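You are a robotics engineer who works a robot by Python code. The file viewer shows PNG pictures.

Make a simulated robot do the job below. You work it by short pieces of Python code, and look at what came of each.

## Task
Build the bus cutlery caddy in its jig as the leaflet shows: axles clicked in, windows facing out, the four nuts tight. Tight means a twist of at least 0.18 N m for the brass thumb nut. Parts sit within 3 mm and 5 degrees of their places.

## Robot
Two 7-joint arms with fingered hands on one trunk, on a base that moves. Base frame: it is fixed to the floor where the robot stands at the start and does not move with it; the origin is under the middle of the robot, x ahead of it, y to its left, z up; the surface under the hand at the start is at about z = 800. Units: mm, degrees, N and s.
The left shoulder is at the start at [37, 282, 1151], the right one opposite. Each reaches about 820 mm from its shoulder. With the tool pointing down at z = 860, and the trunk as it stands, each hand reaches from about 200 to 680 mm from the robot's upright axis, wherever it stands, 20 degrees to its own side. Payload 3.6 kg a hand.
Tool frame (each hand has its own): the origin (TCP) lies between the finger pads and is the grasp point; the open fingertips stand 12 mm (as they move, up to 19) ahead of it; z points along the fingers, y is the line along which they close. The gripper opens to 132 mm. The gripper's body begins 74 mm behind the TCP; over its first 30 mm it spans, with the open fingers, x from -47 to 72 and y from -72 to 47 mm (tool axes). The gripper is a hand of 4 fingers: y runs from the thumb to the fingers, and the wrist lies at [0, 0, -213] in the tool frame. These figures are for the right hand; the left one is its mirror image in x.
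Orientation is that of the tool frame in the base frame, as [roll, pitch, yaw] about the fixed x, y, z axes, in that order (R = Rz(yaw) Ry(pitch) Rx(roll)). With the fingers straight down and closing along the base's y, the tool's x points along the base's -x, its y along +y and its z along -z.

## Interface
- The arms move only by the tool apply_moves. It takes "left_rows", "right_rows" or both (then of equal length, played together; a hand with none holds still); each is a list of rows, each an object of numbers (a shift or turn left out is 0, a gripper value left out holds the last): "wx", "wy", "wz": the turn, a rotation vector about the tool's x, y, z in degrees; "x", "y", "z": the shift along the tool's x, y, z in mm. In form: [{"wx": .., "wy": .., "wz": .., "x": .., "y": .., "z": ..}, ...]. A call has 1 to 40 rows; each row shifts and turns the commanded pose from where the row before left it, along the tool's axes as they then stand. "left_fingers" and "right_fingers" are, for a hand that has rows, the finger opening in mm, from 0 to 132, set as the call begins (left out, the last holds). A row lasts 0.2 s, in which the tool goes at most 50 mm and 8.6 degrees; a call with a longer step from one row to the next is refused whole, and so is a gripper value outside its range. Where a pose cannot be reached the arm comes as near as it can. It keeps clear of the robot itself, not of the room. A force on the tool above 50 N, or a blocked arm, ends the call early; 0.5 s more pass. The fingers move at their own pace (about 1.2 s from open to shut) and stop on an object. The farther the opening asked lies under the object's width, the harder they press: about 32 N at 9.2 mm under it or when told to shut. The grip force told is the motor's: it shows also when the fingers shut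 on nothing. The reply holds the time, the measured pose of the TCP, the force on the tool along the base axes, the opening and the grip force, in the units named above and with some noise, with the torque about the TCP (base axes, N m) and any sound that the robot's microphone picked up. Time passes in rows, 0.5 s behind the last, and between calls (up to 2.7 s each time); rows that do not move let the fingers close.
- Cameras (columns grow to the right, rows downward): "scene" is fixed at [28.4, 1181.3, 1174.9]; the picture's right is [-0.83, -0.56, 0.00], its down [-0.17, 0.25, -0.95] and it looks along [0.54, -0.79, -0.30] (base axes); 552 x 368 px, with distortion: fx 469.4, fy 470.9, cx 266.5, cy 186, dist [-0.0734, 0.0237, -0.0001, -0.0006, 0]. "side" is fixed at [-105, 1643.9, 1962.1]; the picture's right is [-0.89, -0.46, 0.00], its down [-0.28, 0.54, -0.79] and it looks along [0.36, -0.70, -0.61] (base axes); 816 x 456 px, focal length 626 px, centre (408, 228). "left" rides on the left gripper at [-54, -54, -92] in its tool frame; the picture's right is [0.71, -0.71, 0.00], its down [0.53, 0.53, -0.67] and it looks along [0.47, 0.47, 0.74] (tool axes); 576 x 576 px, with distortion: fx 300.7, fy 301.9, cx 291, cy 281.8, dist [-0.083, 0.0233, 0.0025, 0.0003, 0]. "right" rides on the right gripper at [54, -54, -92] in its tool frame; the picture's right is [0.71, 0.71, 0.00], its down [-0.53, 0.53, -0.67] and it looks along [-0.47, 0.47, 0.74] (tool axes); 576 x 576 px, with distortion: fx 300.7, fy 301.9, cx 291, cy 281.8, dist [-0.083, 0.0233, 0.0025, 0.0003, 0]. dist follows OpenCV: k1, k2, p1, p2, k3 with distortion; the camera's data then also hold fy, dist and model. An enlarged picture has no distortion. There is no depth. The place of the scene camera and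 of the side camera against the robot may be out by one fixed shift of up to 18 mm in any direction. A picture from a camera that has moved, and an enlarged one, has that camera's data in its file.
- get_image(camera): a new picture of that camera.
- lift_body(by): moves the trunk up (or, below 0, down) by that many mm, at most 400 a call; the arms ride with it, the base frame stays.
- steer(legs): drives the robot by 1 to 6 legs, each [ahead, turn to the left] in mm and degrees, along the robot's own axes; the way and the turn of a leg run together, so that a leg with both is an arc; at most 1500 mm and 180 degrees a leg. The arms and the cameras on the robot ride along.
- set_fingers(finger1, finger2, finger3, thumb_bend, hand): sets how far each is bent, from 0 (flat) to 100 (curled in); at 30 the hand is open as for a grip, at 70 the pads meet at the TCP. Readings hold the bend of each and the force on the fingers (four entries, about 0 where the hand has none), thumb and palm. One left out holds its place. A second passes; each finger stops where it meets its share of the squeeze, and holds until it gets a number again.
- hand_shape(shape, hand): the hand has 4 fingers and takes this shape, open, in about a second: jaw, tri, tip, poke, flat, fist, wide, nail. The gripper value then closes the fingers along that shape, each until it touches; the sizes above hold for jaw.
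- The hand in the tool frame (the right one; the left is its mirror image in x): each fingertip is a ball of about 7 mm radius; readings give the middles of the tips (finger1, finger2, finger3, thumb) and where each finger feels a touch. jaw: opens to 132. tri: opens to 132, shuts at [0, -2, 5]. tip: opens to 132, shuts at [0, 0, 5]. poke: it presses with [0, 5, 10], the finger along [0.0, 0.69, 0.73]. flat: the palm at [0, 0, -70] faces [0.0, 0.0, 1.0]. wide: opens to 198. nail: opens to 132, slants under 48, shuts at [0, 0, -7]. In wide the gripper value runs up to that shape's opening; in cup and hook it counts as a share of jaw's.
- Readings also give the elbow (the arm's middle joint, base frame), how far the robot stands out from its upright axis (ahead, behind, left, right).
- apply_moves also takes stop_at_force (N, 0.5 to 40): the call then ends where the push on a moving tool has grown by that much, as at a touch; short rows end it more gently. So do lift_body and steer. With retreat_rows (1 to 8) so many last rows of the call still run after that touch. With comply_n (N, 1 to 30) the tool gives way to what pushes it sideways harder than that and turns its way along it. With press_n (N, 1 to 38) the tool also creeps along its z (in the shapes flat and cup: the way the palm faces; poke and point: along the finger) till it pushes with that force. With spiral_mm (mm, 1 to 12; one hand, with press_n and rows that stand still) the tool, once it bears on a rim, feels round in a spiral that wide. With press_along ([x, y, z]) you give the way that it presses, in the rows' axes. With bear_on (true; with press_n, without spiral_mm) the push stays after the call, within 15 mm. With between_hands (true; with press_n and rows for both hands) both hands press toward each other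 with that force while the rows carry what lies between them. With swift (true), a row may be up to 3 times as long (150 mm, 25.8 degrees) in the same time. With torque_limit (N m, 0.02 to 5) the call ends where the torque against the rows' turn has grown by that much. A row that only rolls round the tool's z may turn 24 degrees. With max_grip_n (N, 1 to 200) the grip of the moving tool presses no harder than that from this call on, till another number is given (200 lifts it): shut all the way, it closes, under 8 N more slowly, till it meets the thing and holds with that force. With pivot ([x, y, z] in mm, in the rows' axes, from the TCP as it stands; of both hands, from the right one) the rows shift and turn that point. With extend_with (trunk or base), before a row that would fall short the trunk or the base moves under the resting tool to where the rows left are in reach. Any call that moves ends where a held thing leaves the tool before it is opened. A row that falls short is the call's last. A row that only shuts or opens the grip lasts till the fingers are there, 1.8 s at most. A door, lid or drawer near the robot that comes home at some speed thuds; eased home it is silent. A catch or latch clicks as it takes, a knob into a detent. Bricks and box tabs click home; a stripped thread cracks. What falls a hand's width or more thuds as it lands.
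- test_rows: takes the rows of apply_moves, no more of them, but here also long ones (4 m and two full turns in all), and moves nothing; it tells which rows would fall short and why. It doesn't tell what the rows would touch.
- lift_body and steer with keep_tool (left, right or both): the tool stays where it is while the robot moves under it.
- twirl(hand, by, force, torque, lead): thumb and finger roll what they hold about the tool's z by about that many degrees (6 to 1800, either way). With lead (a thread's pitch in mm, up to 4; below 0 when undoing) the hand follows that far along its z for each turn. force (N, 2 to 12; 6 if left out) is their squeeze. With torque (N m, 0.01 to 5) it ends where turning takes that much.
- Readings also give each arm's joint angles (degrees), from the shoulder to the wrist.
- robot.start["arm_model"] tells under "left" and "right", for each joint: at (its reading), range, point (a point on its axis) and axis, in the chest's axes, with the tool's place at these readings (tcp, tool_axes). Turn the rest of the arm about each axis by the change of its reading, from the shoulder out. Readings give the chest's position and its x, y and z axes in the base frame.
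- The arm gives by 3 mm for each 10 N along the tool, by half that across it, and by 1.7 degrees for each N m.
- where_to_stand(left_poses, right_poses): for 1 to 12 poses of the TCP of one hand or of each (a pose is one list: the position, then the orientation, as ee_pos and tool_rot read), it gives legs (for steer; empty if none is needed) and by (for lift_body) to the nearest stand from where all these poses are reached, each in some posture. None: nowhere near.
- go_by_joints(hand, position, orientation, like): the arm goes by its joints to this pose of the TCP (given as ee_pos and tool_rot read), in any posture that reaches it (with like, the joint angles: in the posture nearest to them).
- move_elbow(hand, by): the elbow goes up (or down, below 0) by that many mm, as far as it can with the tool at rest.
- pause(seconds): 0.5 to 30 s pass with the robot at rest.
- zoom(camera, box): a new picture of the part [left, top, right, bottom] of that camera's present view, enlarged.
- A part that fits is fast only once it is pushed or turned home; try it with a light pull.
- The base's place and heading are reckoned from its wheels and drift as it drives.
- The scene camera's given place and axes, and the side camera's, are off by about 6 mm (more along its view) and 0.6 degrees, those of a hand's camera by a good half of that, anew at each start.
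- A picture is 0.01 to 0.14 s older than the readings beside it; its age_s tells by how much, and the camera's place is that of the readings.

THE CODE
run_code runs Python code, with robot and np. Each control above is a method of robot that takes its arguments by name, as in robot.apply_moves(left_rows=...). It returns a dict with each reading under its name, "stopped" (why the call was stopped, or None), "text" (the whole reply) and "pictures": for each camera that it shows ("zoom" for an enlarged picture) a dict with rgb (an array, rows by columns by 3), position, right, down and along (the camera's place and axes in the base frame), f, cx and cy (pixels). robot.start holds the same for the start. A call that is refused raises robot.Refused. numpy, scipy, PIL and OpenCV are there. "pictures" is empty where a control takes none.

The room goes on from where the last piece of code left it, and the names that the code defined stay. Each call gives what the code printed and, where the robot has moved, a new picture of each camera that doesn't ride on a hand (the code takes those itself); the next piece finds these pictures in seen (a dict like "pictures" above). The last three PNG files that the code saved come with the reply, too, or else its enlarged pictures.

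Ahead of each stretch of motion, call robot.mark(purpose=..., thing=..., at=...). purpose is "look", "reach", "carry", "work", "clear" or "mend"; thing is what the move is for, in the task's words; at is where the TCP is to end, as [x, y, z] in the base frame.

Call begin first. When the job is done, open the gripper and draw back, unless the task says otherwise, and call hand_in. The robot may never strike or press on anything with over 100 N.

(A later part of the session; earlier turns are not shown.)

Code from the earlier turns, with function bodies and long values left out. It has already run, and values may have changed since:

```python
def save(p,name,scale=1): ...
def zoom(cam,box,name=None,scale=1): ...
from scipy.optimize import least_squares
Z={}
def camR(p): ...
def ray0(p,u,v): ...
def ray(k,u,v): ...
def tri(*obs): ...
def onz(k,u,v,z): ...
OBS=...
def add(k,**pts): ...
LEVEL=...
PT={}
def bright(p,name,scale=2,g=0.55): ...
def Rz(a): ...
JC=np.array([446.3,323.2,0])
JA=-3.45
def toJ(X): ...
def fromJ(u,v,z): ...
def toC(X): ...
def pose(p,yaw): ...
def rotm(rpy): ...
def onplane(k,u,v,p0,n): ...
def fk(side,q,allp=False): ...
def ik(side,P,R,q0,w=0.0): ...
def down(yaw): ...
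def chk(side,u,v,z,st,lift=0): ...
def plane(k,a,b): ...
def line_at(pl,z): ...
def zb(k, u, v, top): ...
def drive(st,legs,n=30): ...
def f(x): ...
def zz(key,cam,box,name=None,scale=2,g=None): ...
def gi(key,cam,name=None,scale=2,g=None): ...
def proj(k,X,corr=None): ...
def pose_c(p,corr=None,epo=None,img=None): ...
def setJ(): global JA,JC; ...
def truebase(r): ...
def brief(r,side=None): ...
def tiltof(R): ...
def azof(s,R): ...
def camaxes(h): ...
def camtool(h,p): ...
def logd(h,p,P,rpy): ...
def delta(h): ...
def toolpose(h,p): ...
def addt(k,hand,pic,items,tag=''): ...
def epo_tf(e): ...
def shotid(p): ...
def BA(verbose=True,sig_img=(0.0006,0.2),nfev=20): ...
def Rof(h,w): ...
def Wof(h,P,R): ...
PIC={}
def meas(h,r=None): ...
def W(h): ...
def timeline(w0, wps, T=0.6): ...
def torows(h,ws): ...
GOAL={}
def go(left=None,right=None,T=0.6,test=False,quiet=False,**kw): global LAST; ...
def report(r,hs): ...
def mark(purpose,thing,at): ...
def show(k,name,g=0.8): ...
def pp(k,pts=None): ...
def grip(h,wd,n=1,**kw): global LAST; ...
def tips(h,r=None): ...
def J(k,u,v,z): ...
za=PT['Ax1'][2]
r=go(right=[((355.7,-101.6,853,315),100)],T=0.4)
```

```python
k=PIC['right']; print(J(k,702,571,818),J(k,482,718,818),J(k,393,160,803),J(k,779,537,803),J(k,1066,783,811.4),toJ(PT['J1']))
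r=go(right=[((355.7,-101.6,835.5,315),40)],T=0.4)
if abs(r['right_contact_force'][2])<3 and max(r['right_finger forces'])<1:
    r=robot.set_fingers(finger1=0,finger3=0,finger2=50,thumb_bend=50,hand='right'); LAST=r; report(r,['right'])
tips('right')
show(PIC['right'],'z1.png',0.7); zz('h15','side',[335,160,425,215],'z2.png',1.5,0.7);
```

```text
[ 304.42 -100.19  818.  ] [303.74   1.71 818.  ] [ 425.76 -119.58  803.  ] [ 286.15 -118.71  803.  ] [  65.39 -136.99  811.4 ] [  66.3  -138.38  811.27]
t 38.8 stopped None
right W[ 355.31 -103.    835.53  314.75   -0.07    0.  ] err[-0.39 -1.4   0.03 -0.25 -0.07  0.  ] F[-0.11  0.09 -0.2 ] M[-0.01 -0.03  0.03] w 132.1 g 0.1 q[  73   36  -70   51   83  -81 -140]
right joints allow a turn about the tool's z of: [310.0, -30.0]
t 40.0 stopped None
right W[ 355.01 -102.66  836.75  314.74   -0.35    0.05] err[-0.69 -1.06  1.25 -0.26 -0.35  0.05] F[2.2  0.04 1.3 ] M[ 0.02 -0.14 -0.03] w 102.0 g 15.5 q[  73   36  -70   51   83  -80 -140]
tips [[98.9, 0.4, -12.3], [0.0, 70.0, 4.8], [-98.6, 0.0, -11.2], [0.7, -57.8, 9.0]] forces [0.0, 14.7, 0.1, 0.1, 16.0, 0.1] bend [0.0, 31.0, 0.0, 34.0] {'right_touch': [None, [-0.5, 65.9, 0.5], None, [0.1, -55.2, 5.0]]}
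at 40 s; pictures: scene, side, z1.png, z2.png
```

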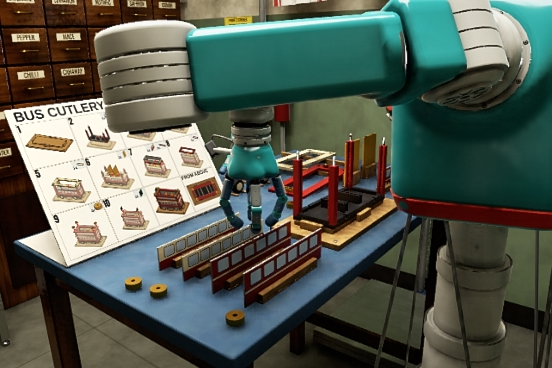

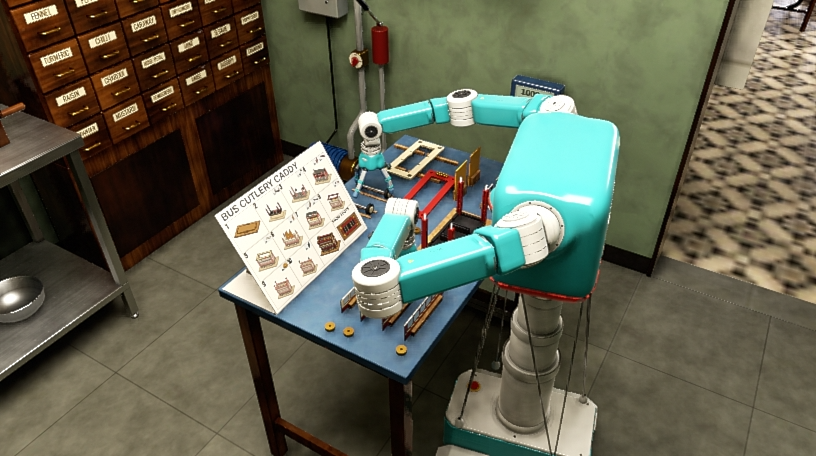

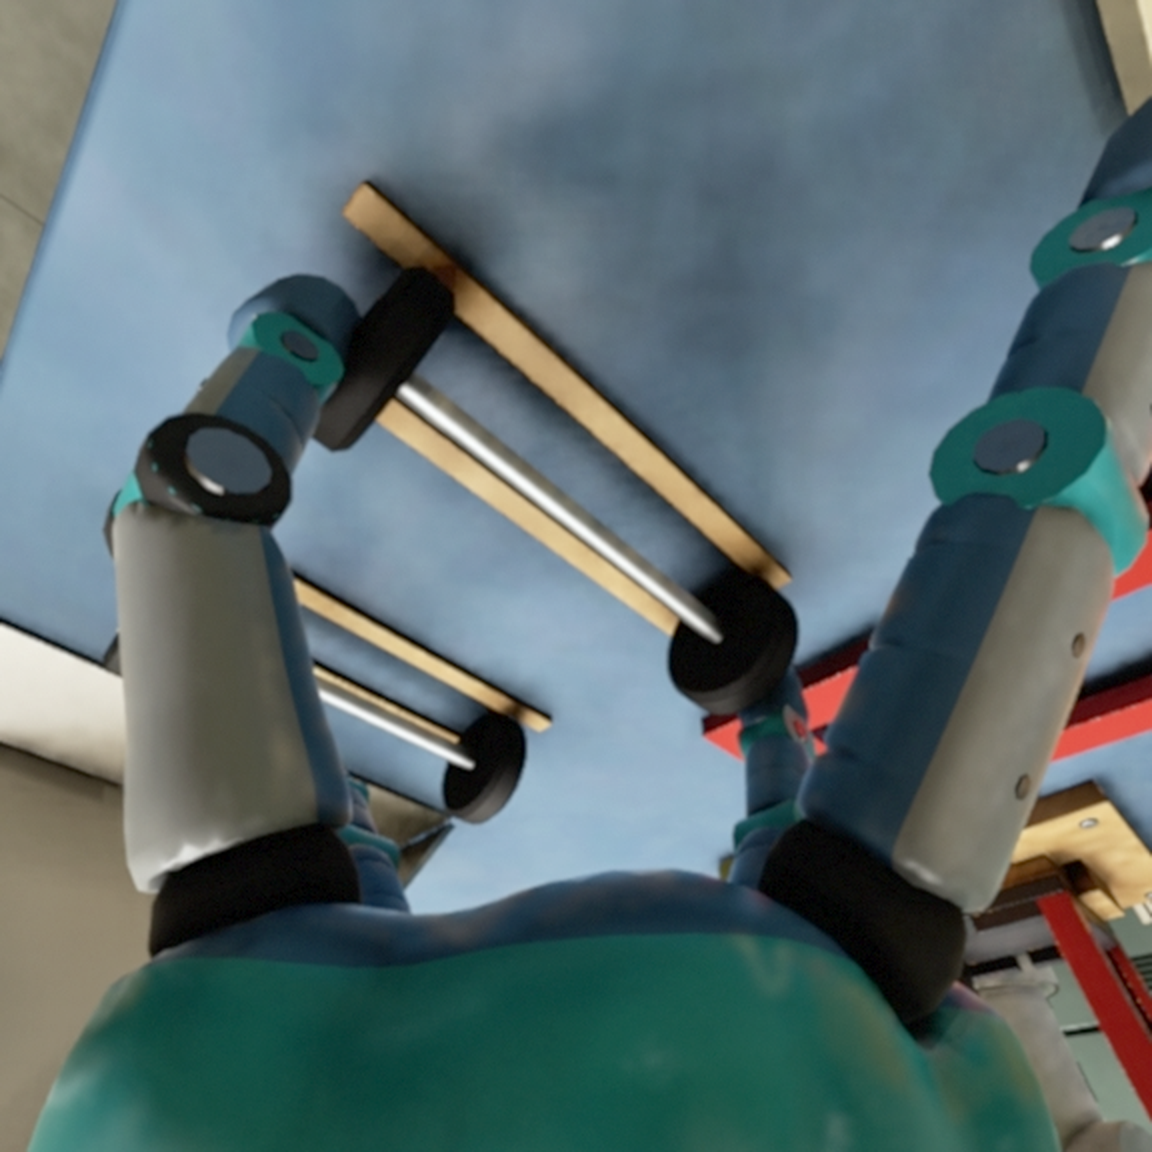

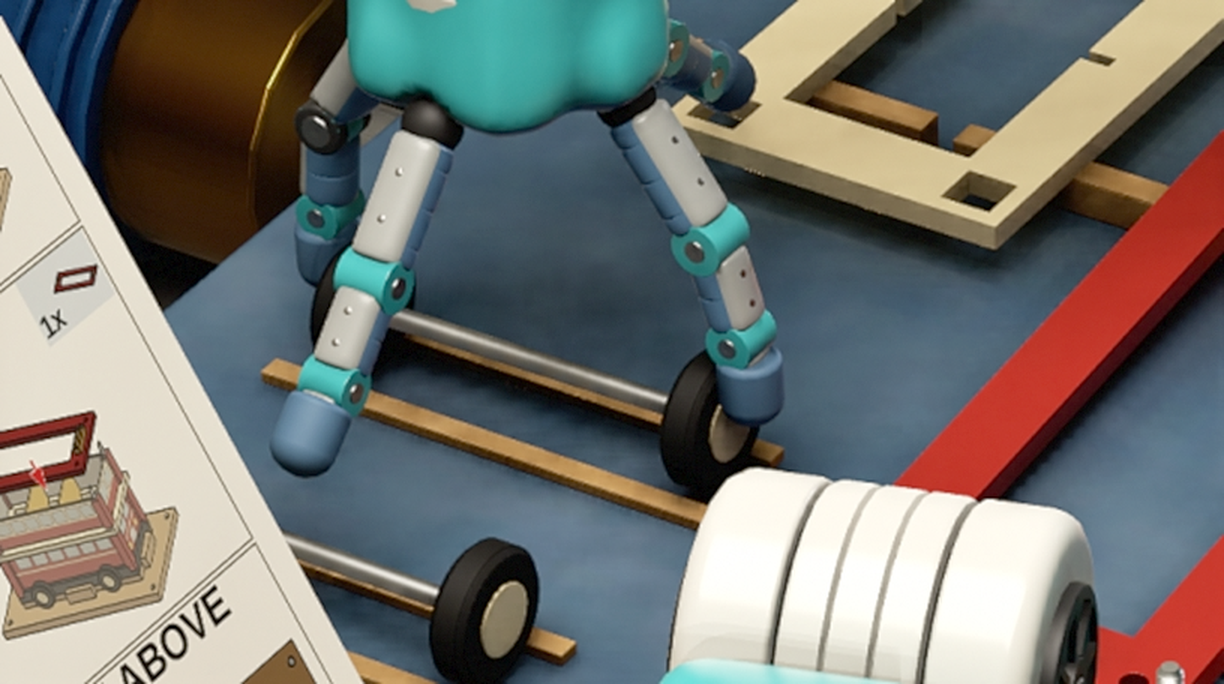

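```python
mark('carry','axle',(5,63.6,850))
r=go(right=[((355,-102.5,865,315),70),((345,-90,900,315),150),((130,45,995,315),200),((5,58,995,315),160),((5,61,950,315,0,-2),110)]); tips('right')
show(PIC['right'],'z1.png',0.7); zz('h16','scene',[275,90,392,255],'z2.png',2,0.7);
```

```text
t 44.3 stopped None
right W[  5.78  59.2  950.96 315.29   0.17  -1.87] err[ 0.78 -1.8   0.96  0.29  0.17  0.13] F[ 0.17  0.41 -0.6 ] M[0.02 0.02 0.  ] w 100.9 g 16.1 q[ 85  31 -70 123  88 -91 -60]
right joints allow a turn about the tool's z of: [230.0, -110.0]
tips [[98.9, 0.4, -12.3], [0.1, 73.8, 3.9], [-99.2, 0.0, -12.7], [0.1, -54.8, 9.9]] forces [0.1, 16.1, 0.0, 0.1, 16.0, 0.1] bend [0.0, 30.0, 0.0, 34.0] {'right_touch': [None, [0.2, 69.0, -2.4], None, [0.2, -52.2, 7.5]]}
at 44 s; pictures: scene, side, z1.png, z2.png
```

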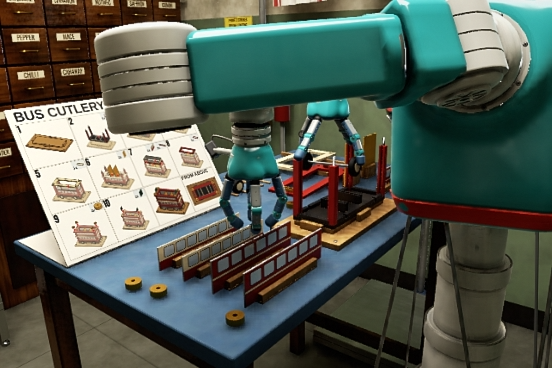

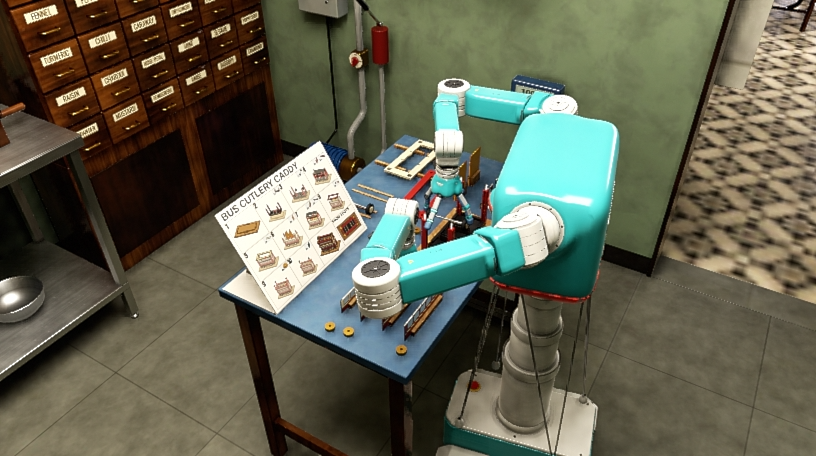

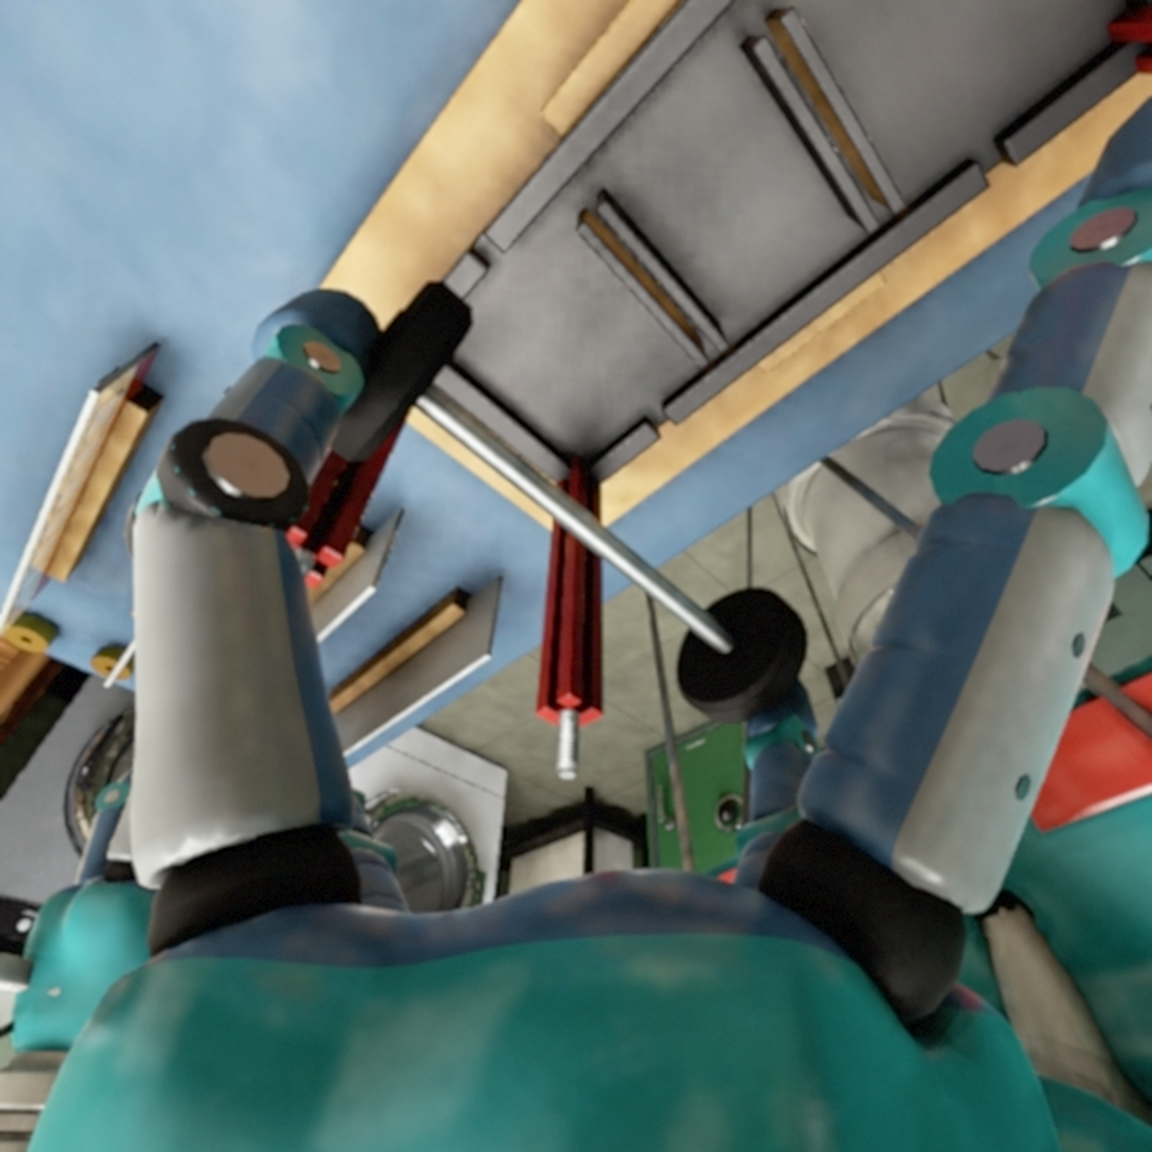

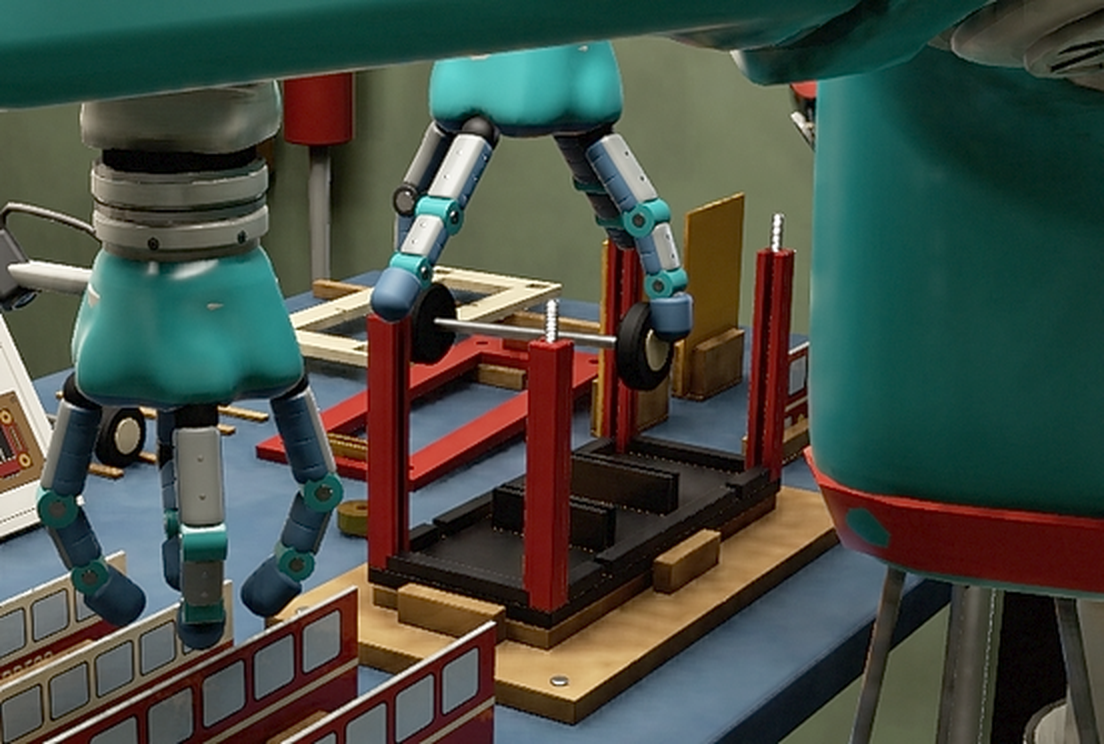

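```python
zz('r7','right',[190,90,400,350],'z1.png',2,0.7); zz('h17','scene',[290,140,382,201],'z2.png',2,0.7); zz('h18','side',[410,200,490,260],'z3.png',1.5,0.7);
```

```text
at 44 s; pictures: z1.png, z2.png, z3.png
```

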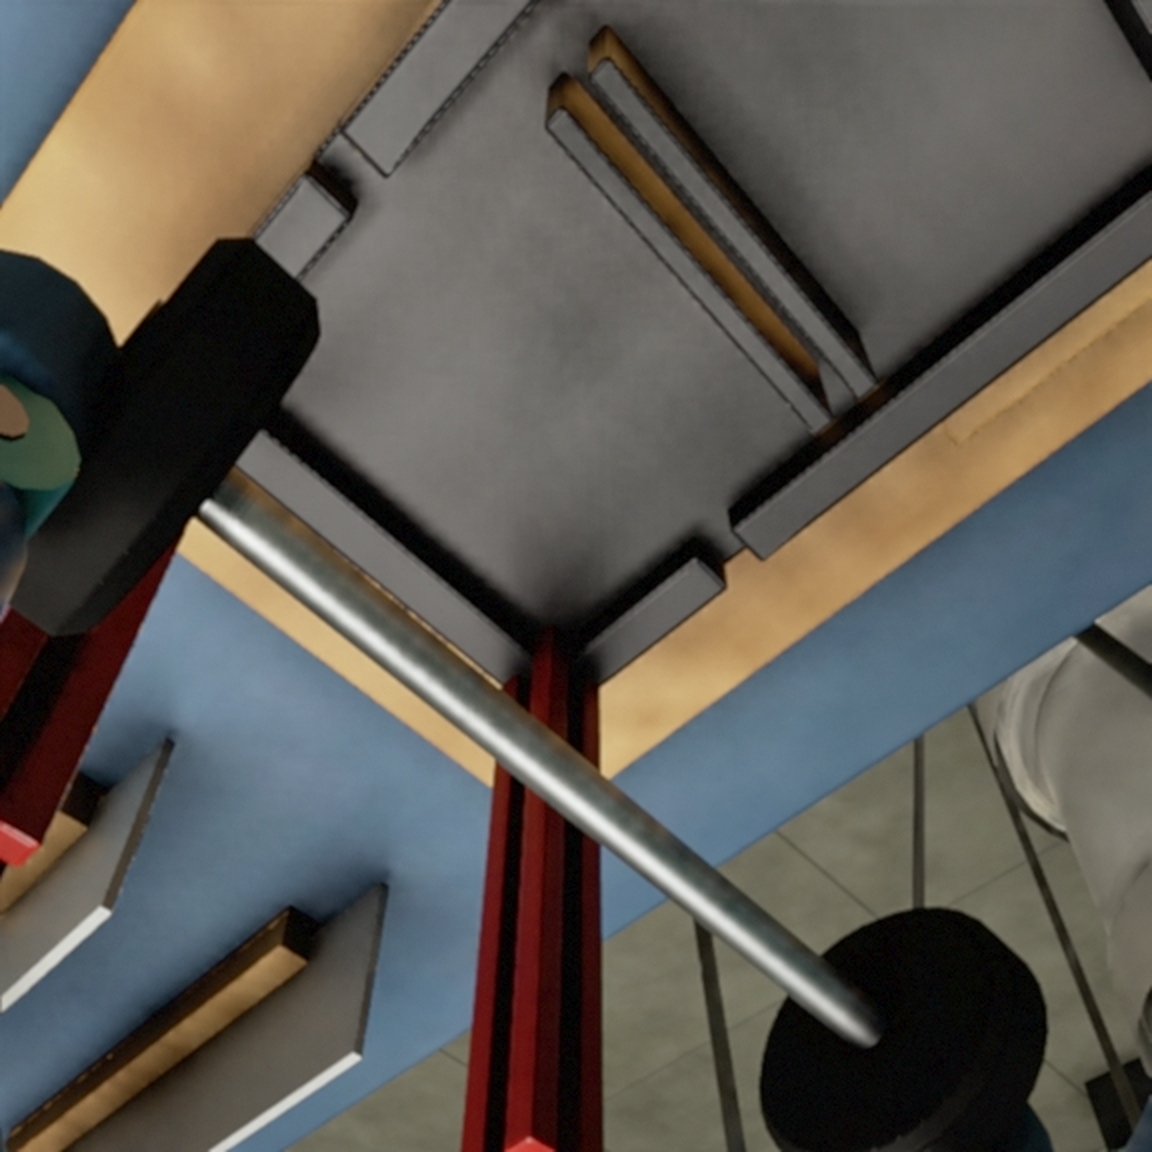

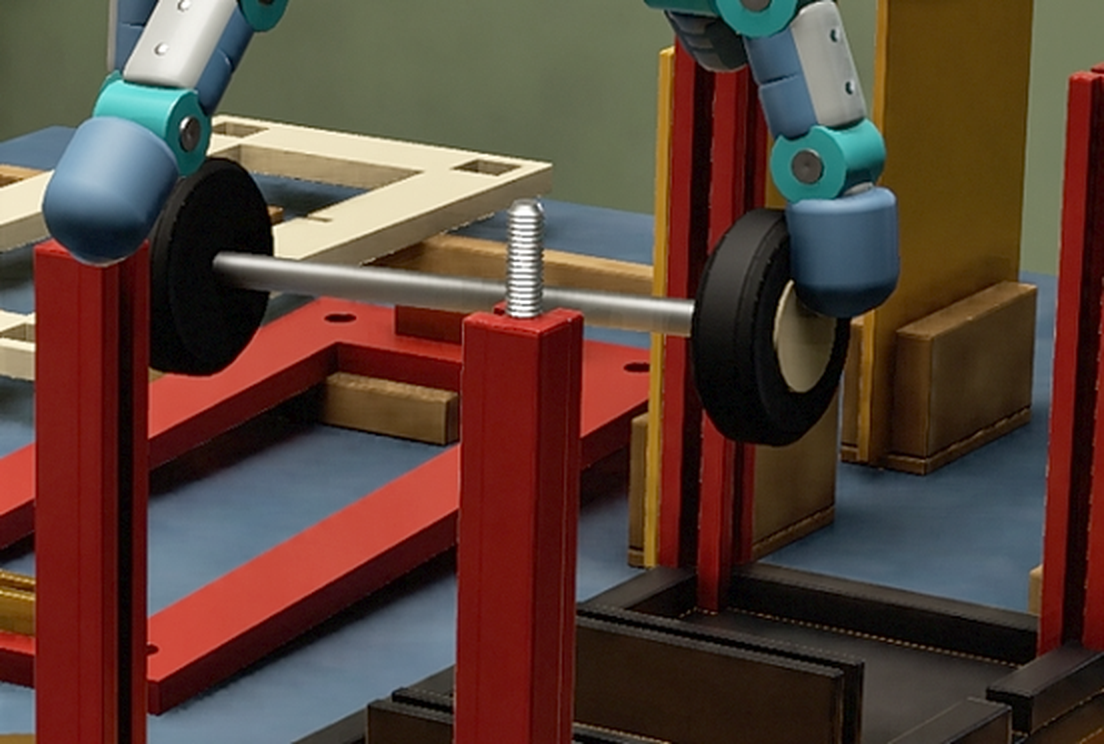

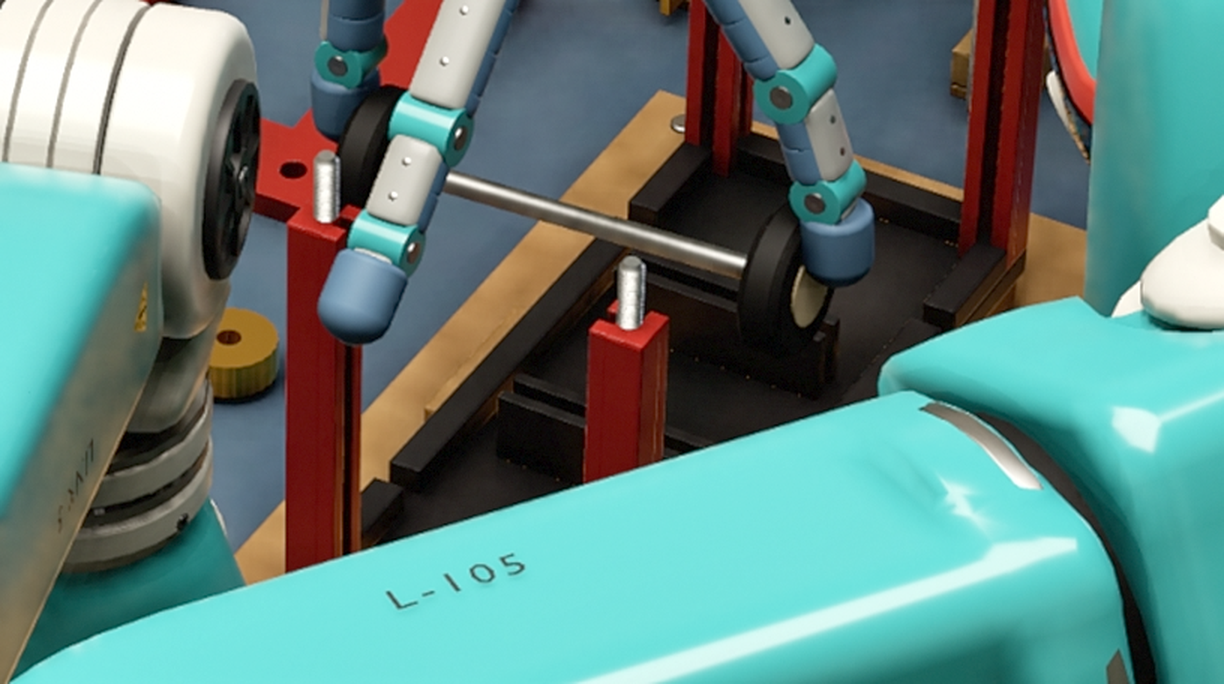

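```python
kR=PIC['right']
add('h13',T4=(322,125),T3=(538,157),T1=(638,22),T2=(835,45)); add('h12',T4=(441,73),T3=(669,152)); add('h18',T4=(326,155),T3=(631,261)); add('h17',T3=(526,202)); add(kR,T3=(568,771))
add('R112',J1=(1066,783),J2=(1131,859),K1=(393,161),K2=(779,537)); add('r6',K1=(128,324),K2=(1010,321)); add('r5',K1=(53,236),K2=(1087,230)) 
print([k for k in Z if k[0]=='R'],kR)
```

```text
['R0', 'R1', 'R102', 'R104', 'R110', 'R111', 'R112', 'R113', 'R114'] R114
at 44 s; pictures: none, as the robot has not moved
```

```python
for n in OBS: OBS[n]=[(('R111',)+o[1:]) if o[0]=='R112' else o for o in OBS[n]]
LEVEL.append(['T1','T2','T3','T4'])
PT['T1']=fromJ(40.5,-106,962);PT['T2']=fromJ(-40.5,-106,962)
BA()
print([toJ(PT['T%d'%i]) for i in range(1,5)])
def line_u(pl,u):
    out=[]
    A=[];b=[]
    for n,c in pl:
        nj=Rz(-JA)@n; cj=c-n@JC; A.append(nj[1:]); b.append(cj-nj[0]*u)
    x=np.linalg.lstsq(np.array(A),np.array(b),rcond=None)[0]; return x,np.array(A)@x-np.array(b)
pl=[plane('r7',(218,492),(868,1028)),plane('h17',(228,270),(692,318)),plane('h18',(450,183),(744,265))]
for u in(43,-43): print(u,line_u(pl,u))
z=line_u(pl,-50)[0][1]; print('end',J('r7',866,1026,z),'end2',J('h17',226,270,line_u(pl,48)[0][1]))
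zl=PT['P1'][2]+15
print(zl,[J('r7',*p,zl)[:2] for p in[(342,132),(388,177),(304,173),(349,217),(732,529),(763,560),(697,558),(725,585)]])
print([J('r7',*p,zl+11.5)[:2] for p in[(547,124),(607,57),(812,436),(877,382)]])
print([J('R114',*p,zl)[:2] for p in[(976,166),(988,186),(1002,144),(1014,165)]],W('right'))
```

```text
rms px 0.71 tool 1.43
   J4 s2 [3.45 0.82]
   P3 l1 [-2.99 -0.35]
   ('j2', array([ 0., -1.,  0.])) h1 [-2.88  3.89]
   ('j2', array([0., 1., 0.])) r4 [4.07 4.96]
scene [ 0.23 -0.57  0.9 ] [-21.77   6.68  -4.26] sd [0.03 0.02 0.03] [0.39 0.63 0.63]
side [-0.05  0.05  0.48] [-27.93  -3.29 -10.1 ] sd [0.03 0.03 0.04] [0.83 1.04 1.38]
left [ 0.33 -0.05 -0.13] [-0.27  3.33 -1.36] sd [0.07 0.06 0.06] [0.29 0.46 0.48]
right [ 0.07 -0.12  0.2 ] [ 2.61 -2.49  0.17] sd [0.04 0.05 0.05] [0.29 0.43 0.49]
epoch 0 [ 6.03 -0.65] -0.21
epoch 1 [-1.58  0.43] -0.24
{'j1': array([ 59.38,   7.72, -38.8 ]), 'j2': array([ 69.5 ,   7.11, -11.98]), 'j1t': array([ 58.79,   8.59, -39.24]), 'j1a': array([ 50.83,   8.31, -34.64]), 'j2a': array([41.97,  7.29, -7.33])} dh [ 0.24  0.31 -0.39 -0.18  0.07  0.39] J1 sd [0.38 0.42 0.6 ]
jig [453.27 323.89   0.  ] -3.72 base top z 810.43
[array([  41.41, -107.51,  963.07]), array([ -40.21, -106.93,  963.07]), array([-38.45, 104.79, 963.13]), array([ 43.54, 104.35, 963.02])]
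43 (array([ 62.1 , 931.29]), array([ 0.09,  0.22, -0.22]))
-43 (array([ 61.17, 936.02]), array([-0.07, -0.16,  0.16]))
end [-53.33  61.22 936.4 ] end2 [ 45.38  60.83 931.02]
835.1207105335653 [array([49.28, 59.17]), array([40.88, 59.03]), array([49.83, 67.34]), array([41.45, 67.37]), array([-37.87,  59.63]), array([-46.44,  59.61]), array([-37.94,  67.74]), array([-45.65,  67.72])]
[array([31.2 , 35.46]), array([31.2 , 24.42]), array([-28.59,  36.96]), array([-28.57,  24.71])]
[array([-38.98, -60.39]), array([-46.67, -60.96]), array([-38.62, -68.2 ]), array([-46.41, -68.84])] [  6.04  58.97 950.96 315.31   0.17  -1.87]
at 44 s; pictures: none, as the robot has not moved
```

```python
def intool(h,ptsJ):
    P,R=toolpose(h,Z[PIC[h]]); return np.array([R.T@(fromJ(*p)-P) for p in ptsJ])
def place(h,loc,w): return np.array([toJ(fromJ(*w[:3])+Rof(h,w)@p) for p in loc])
def solve(h,loc,tg,w0,fix=()):
    w0=np.array(w0,float); fr=[i for i in range(6) if i not in fix]
    def f(x):
        w=w0.copy(); w[fr]=x; return (place(h,loc,w)-np.array(tg)).ravel()
    s=least_squares(f,w0[fr]); w=w0.copy(); w[fr]=s.x; return w
rod=intool('right',[(39.6,62.06,931.48),(-46.4,61.13,936.2)])
def axle_w(z,vc=(63.2,63.7),uc=1.6,az=315,tv=-2): return solve('right',rod,[(uc+43,vc[0],z),(uc-43,vc[1],z)],[10,60,z+17,az,0,tv],fix=(5,))
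w1=axle_w(900); w2=axle_w(842); print(w1,w2)
r=go(right=[(w1,70),(w2,50)],T=0.4,stop_at_force=5); tips('right')
zz('r8','right',[150,110,410,370],'z1.png',2,0.7); zz('h19','scene',[285,135,392,245],'z2.png',2,0.6);
```

```text
[ 10.04  60.63 917.61 314.4   -3.    -2.  ] [ 10.04  60.63 859.61 314.4   -3.    -2.  ]
t 48.5 stopped None
right W[  9.03  60.45 858.8  314.56  -2.48  -2.32] err[-1.01 -0.18 -0.81  0.16  0.52 -0.32] F[-0.12  0.29 -0.3 ] M[ 0.01  0.04 -0.02] w 100.9 g 15.8 q[ 77  28 -81 121  72 -85 -59]
right joints allow a turn about the tool's z of: [240.0, -120.0]
tips [[98.9, 0.4, -12.3], [0.1, 73.8, 3.9], [-99.2, 0.0, -12.7], [0.1, -54.8, 9.9]] forces [0.1, 16.0, 0.0, 0.0, 16.0, 0.0] bend [0.0, 30.0, 0.0, 34.0] {'right_touch': [None, [-0.2, 69.6, -2.4], None, [-0.7, -52.4, 7.0]]}
at 49 s; pictures: scene, side, z1.png, z2.png
```

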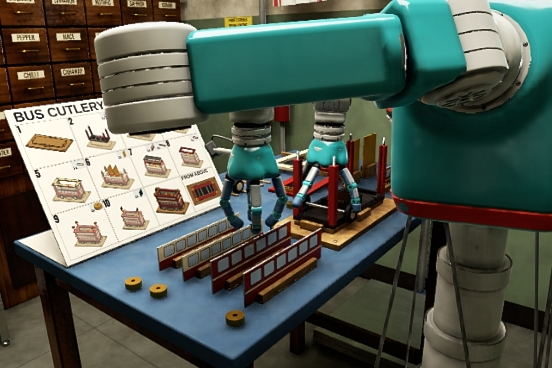

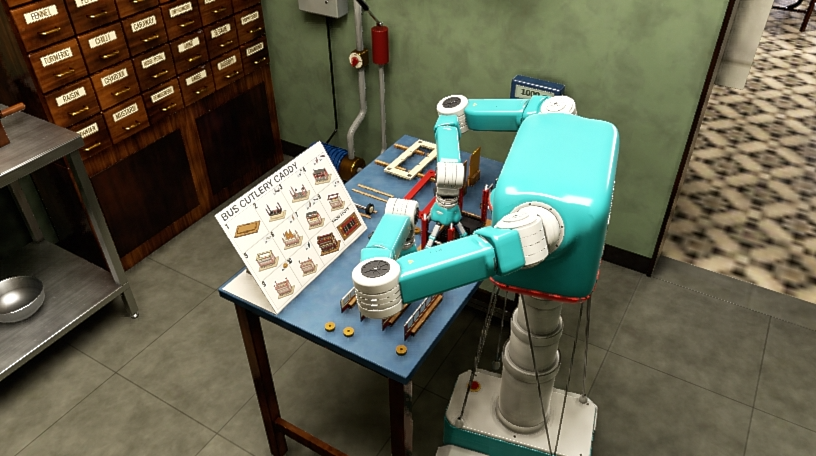

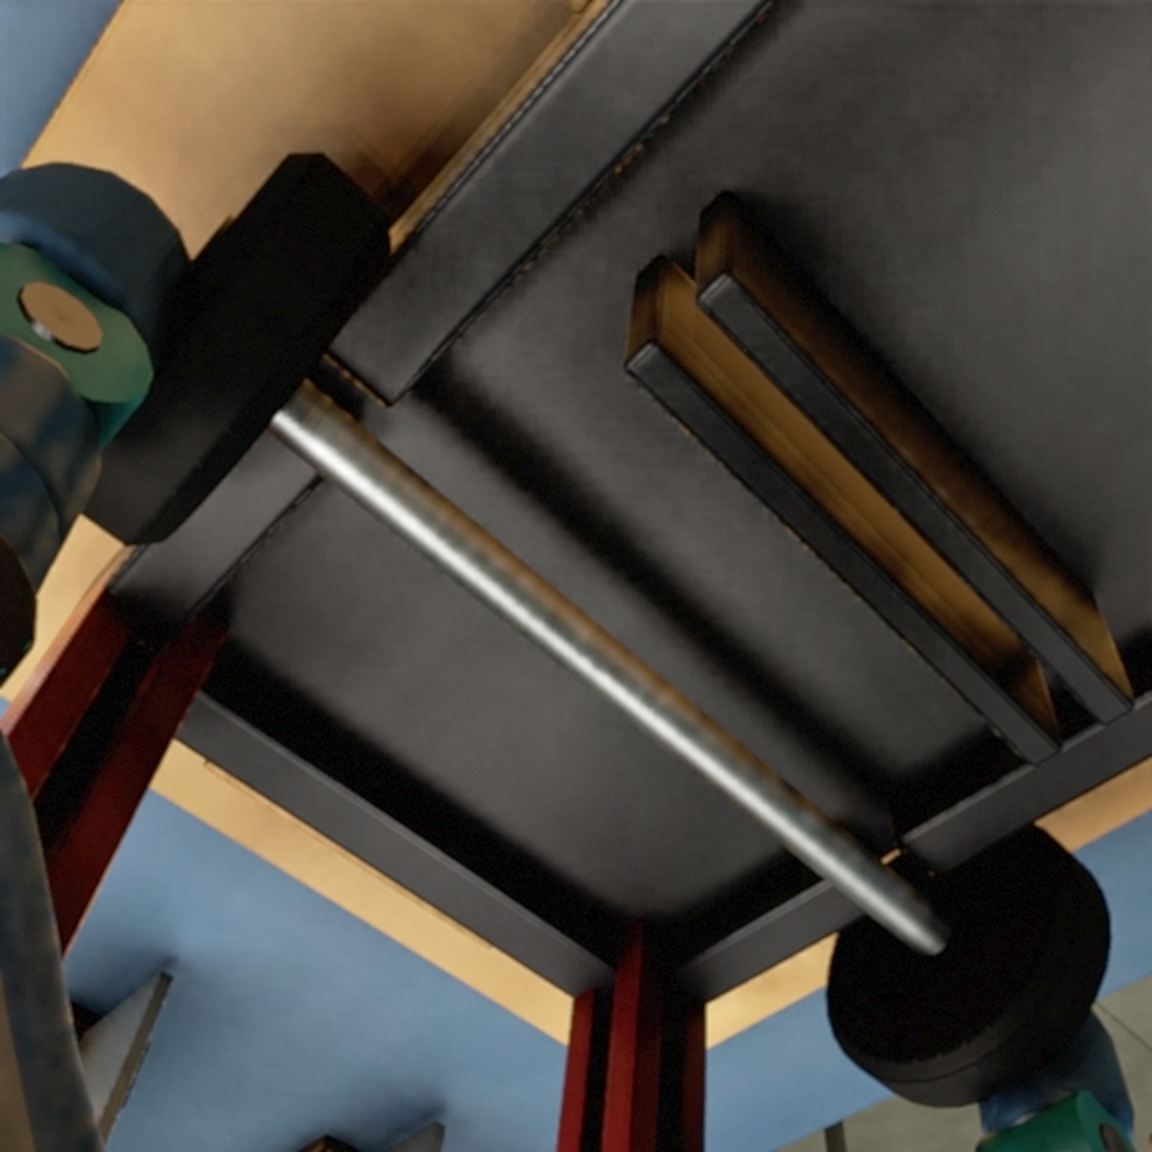

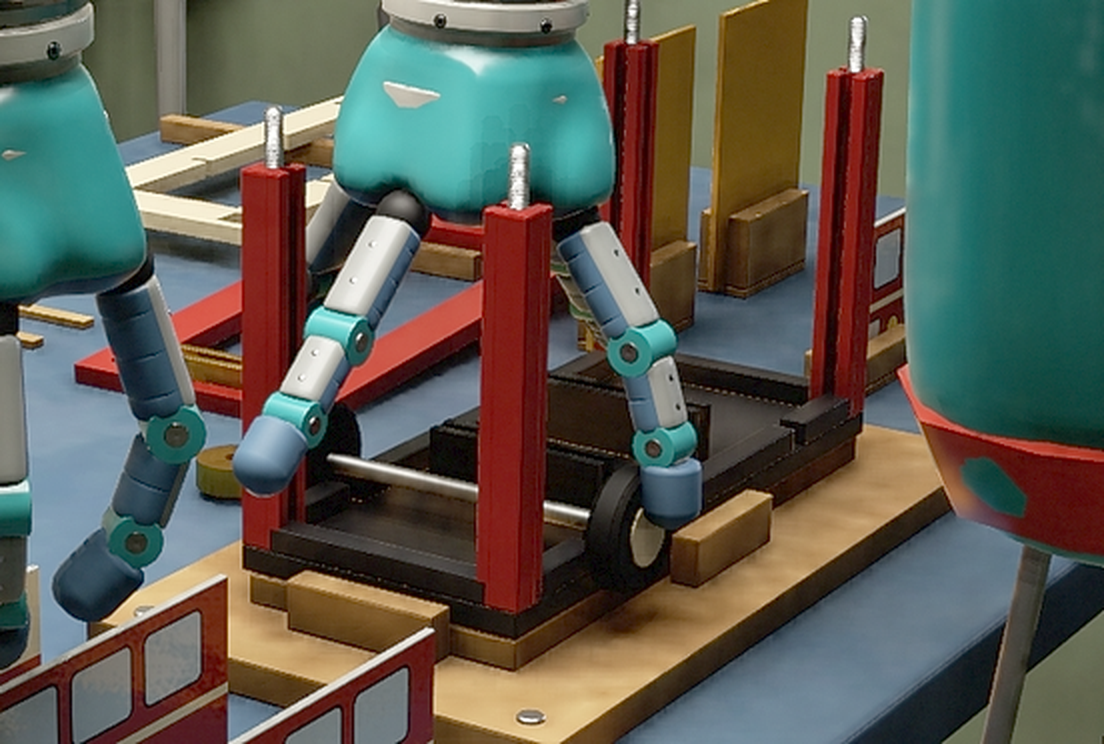

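```python
print(place('right',rod,W('right')))
print('notch edge',J('r8',389,404,835.1),J('r8',902,843,835.1))
pl=[plane('r8',(291,400),(935,937)),plane('h19',(335,461),(588,516))]
print([line_u(pl,u)[0] for u in(44,-42)],J('r8',935,937,line_u(pl,-50)[0][1]))
```

```text
[[ 43.49  63.23 840.9 ]
 [-42.64  63.46 841.67]]
notch edge [ 40.57  59.4  835.1 ] [-40.03  59.96 835.1 ]
[array([ 62.38, 841.29]), array([ 63.06, 842.37])] [-49.53  63.11 842.47]
at 49 s; pictures: none, as the robot has not moved
```

```python
mark('work','axle',(9.5,61,847))
w=W('right'); a=w+[0.5,0.7,-2,0,-0.5,0]; b=a+[0,0,-12,0,0,0]
r=go(right=[(a,8),(b,15)],T=0.3,stop_at_force=6); tips('right'); print(place('right',rod,W('right')))
zz('r9','right',[150,110,410,370],'z1.png',2,0.7); zz('h20','scene',[290,180,382,241],'z2.png',2,0.6);
```

```text
t 50.5 stopped stopped in row 7 (right hand): the force on the tool changed by as much as was asked; the commanded pose now lies on the row's line, as far along as the tool got
right W[  9.86  62.26 849.45 314.46  -3.21  -2.32] err[ 0.33  1.1   4.65 -0.1  -0.23  0.01] F[ 1.32 -0.21  3.6 ] M[ 0.    0.   -0.03] w 100.8 g 15.4 q[ 77  27 -82 120  70 -85 -59]
right joints allow a turn about the tool's z of: [240.0, -120.0]
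heard: snap
stopped in row 7 (right hand): the force on the tool changed by as much as was asked; the commanded pose now lies on the row's line, as far along as the tool got
tips [[98.9, 0.4, -12.3], [0.1, 73.8, 3.9], [-99.2, 0.0, -12.7], [0.1, -54.8, 9.9]] forces [0.0, 15.0, 0.1, 0.0, 16.3, 0.0] bend [0.0, 29.0, 0.0, 34.0] {'right_touch': [None, [-0.5, 68.6, -3.3], None, [-0.6, -50.5, 6.7]]}
[[ 44.55  64.96 831.99]
 [-41.59  65.37 831.68]]
at 50 s; pictures: scene, side, z1.png, z2.png
```

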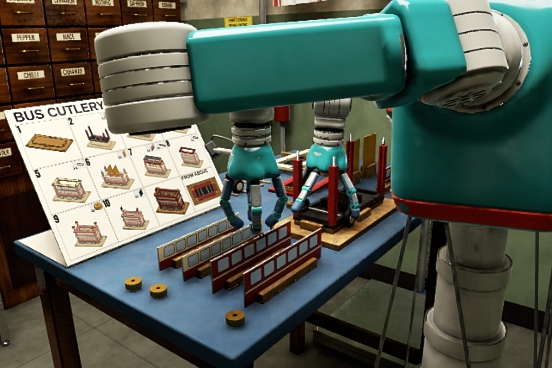

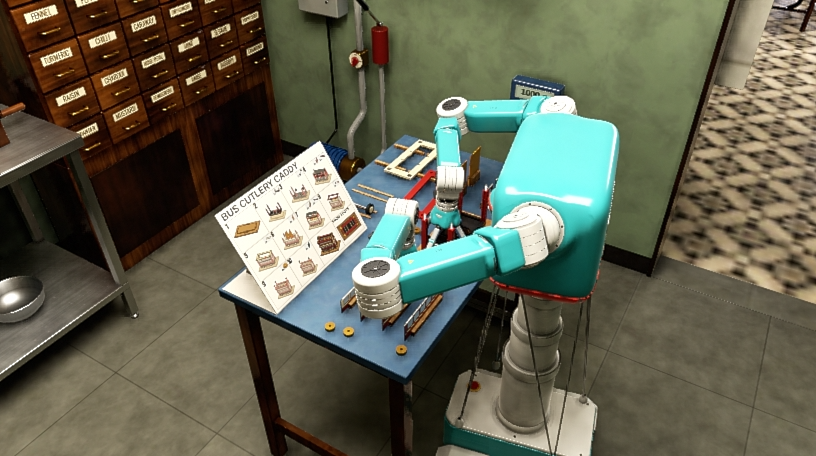

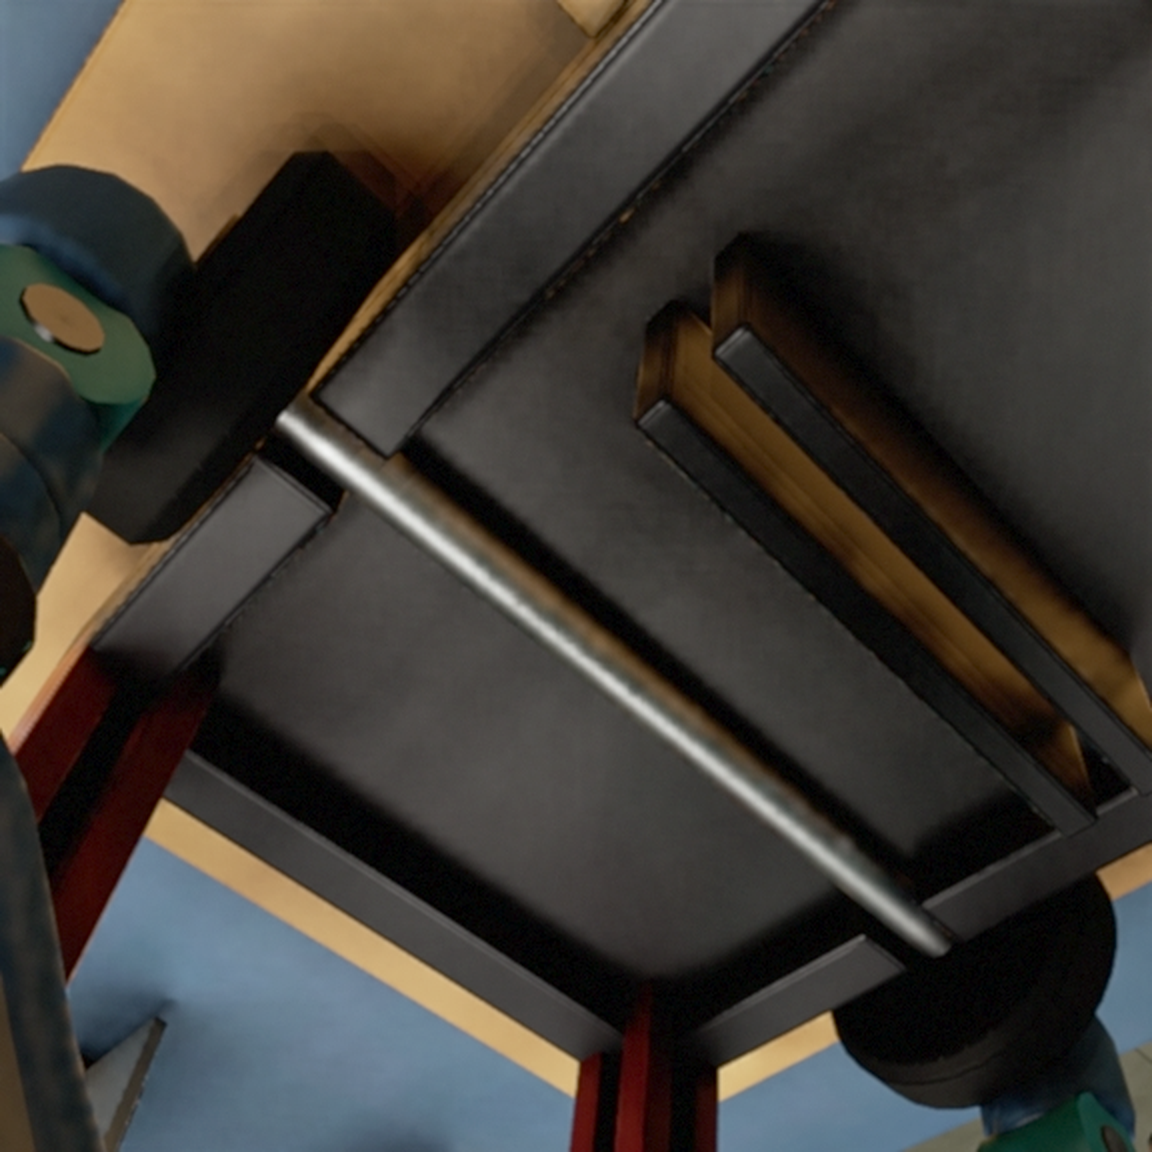

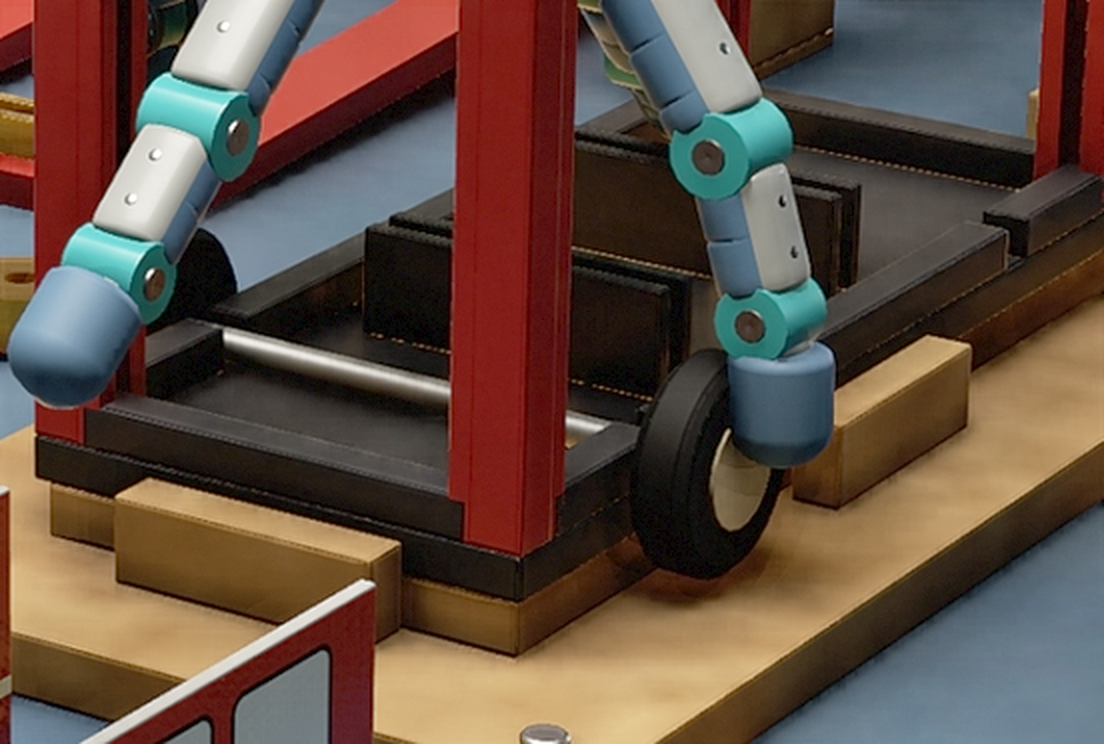

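```python
def rel(h,d,n=3,hold=0,**kw):
    global LAST
    w=W(h); ws=[w+np.array(d,float)*i/n for i in range(n+1)]; GOAL[h]=ws[-1]
    r=robot.apply_moves(**{h+'_rows':torows(h,ws)+[{}]*hold},**kw); LAST=r; report(r,[h]); return r
r=rel('right',[0,0,-3,0,0,0],n=3,hold=2,stop_at_force=9); print(place('right',rod,W('right')))
pl=[plane('r9',(294,405),(938,941)),plane('h20',(230,342),(600,429))]; print([line_u(pl,u)[0] for u in(44,-42)])
```

```text
t 51.6 stopped None
right W[  9.87  62.52 848.99 314.47  -3.21  -2.37] err[ 0.01  0.27  2.54  0.01 -0.01 -0.05] F[ 1.35 -2.22  8.  ] M[ 0.01  0.05 -0.07] w 100.8 g 14.8 q[ 77  27 -82 120  70 -85 -59]
right joints allow a turn about the tool's z of: [240.0, -120.0]
[[ 44.56  65.25 831.53]
 [-41.58  65.64 831.21]]
[array([ 64.21, 832.47]), array([ 64.88, 832.7 ])]
at 52 s; pictures: scene, side
```

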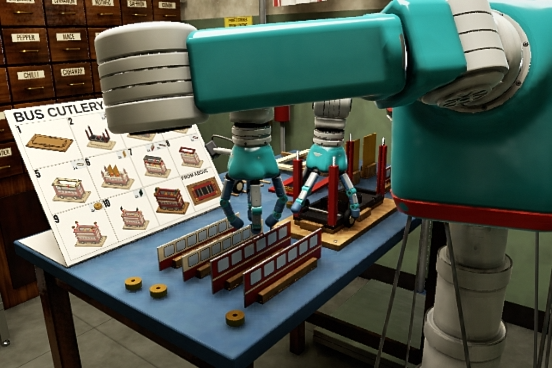

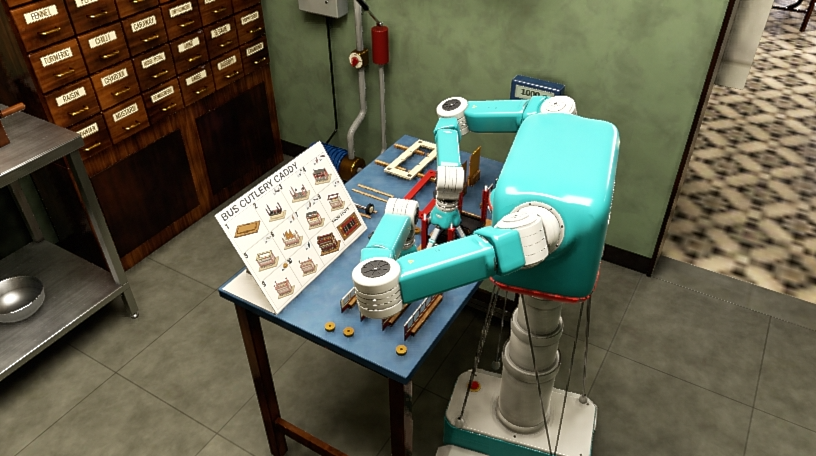

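```python
r=rel('right',[0,-0.5,6.5,0,0,0],n=4,hold=2); print(place('right',rod,W('right')))
zz('h21','scene',[290,180,382,241],'z2.png',2,0.6);
```

```text
t 52.9 stopped None
right W[  9.87  62.17 852.33 314.6   -3.11  -2.3 ] err[-0.    0.15 -3.16  0.13  0.11  0.08] F[-0.01  0.2  -0.2 ] M[-0.03 -0.    0.01] w 100.5 g 16.3 q[ 77  27 -82 120  70 -85 -59]
right joints allow a turn about the tool's z of: [240.0, -120.0]
heard: pop
[[ 44.52  64.95 834.81]
 [-41.61  65.15 834.64]]
at 53 s; pictures: scene, side, z2.png
```

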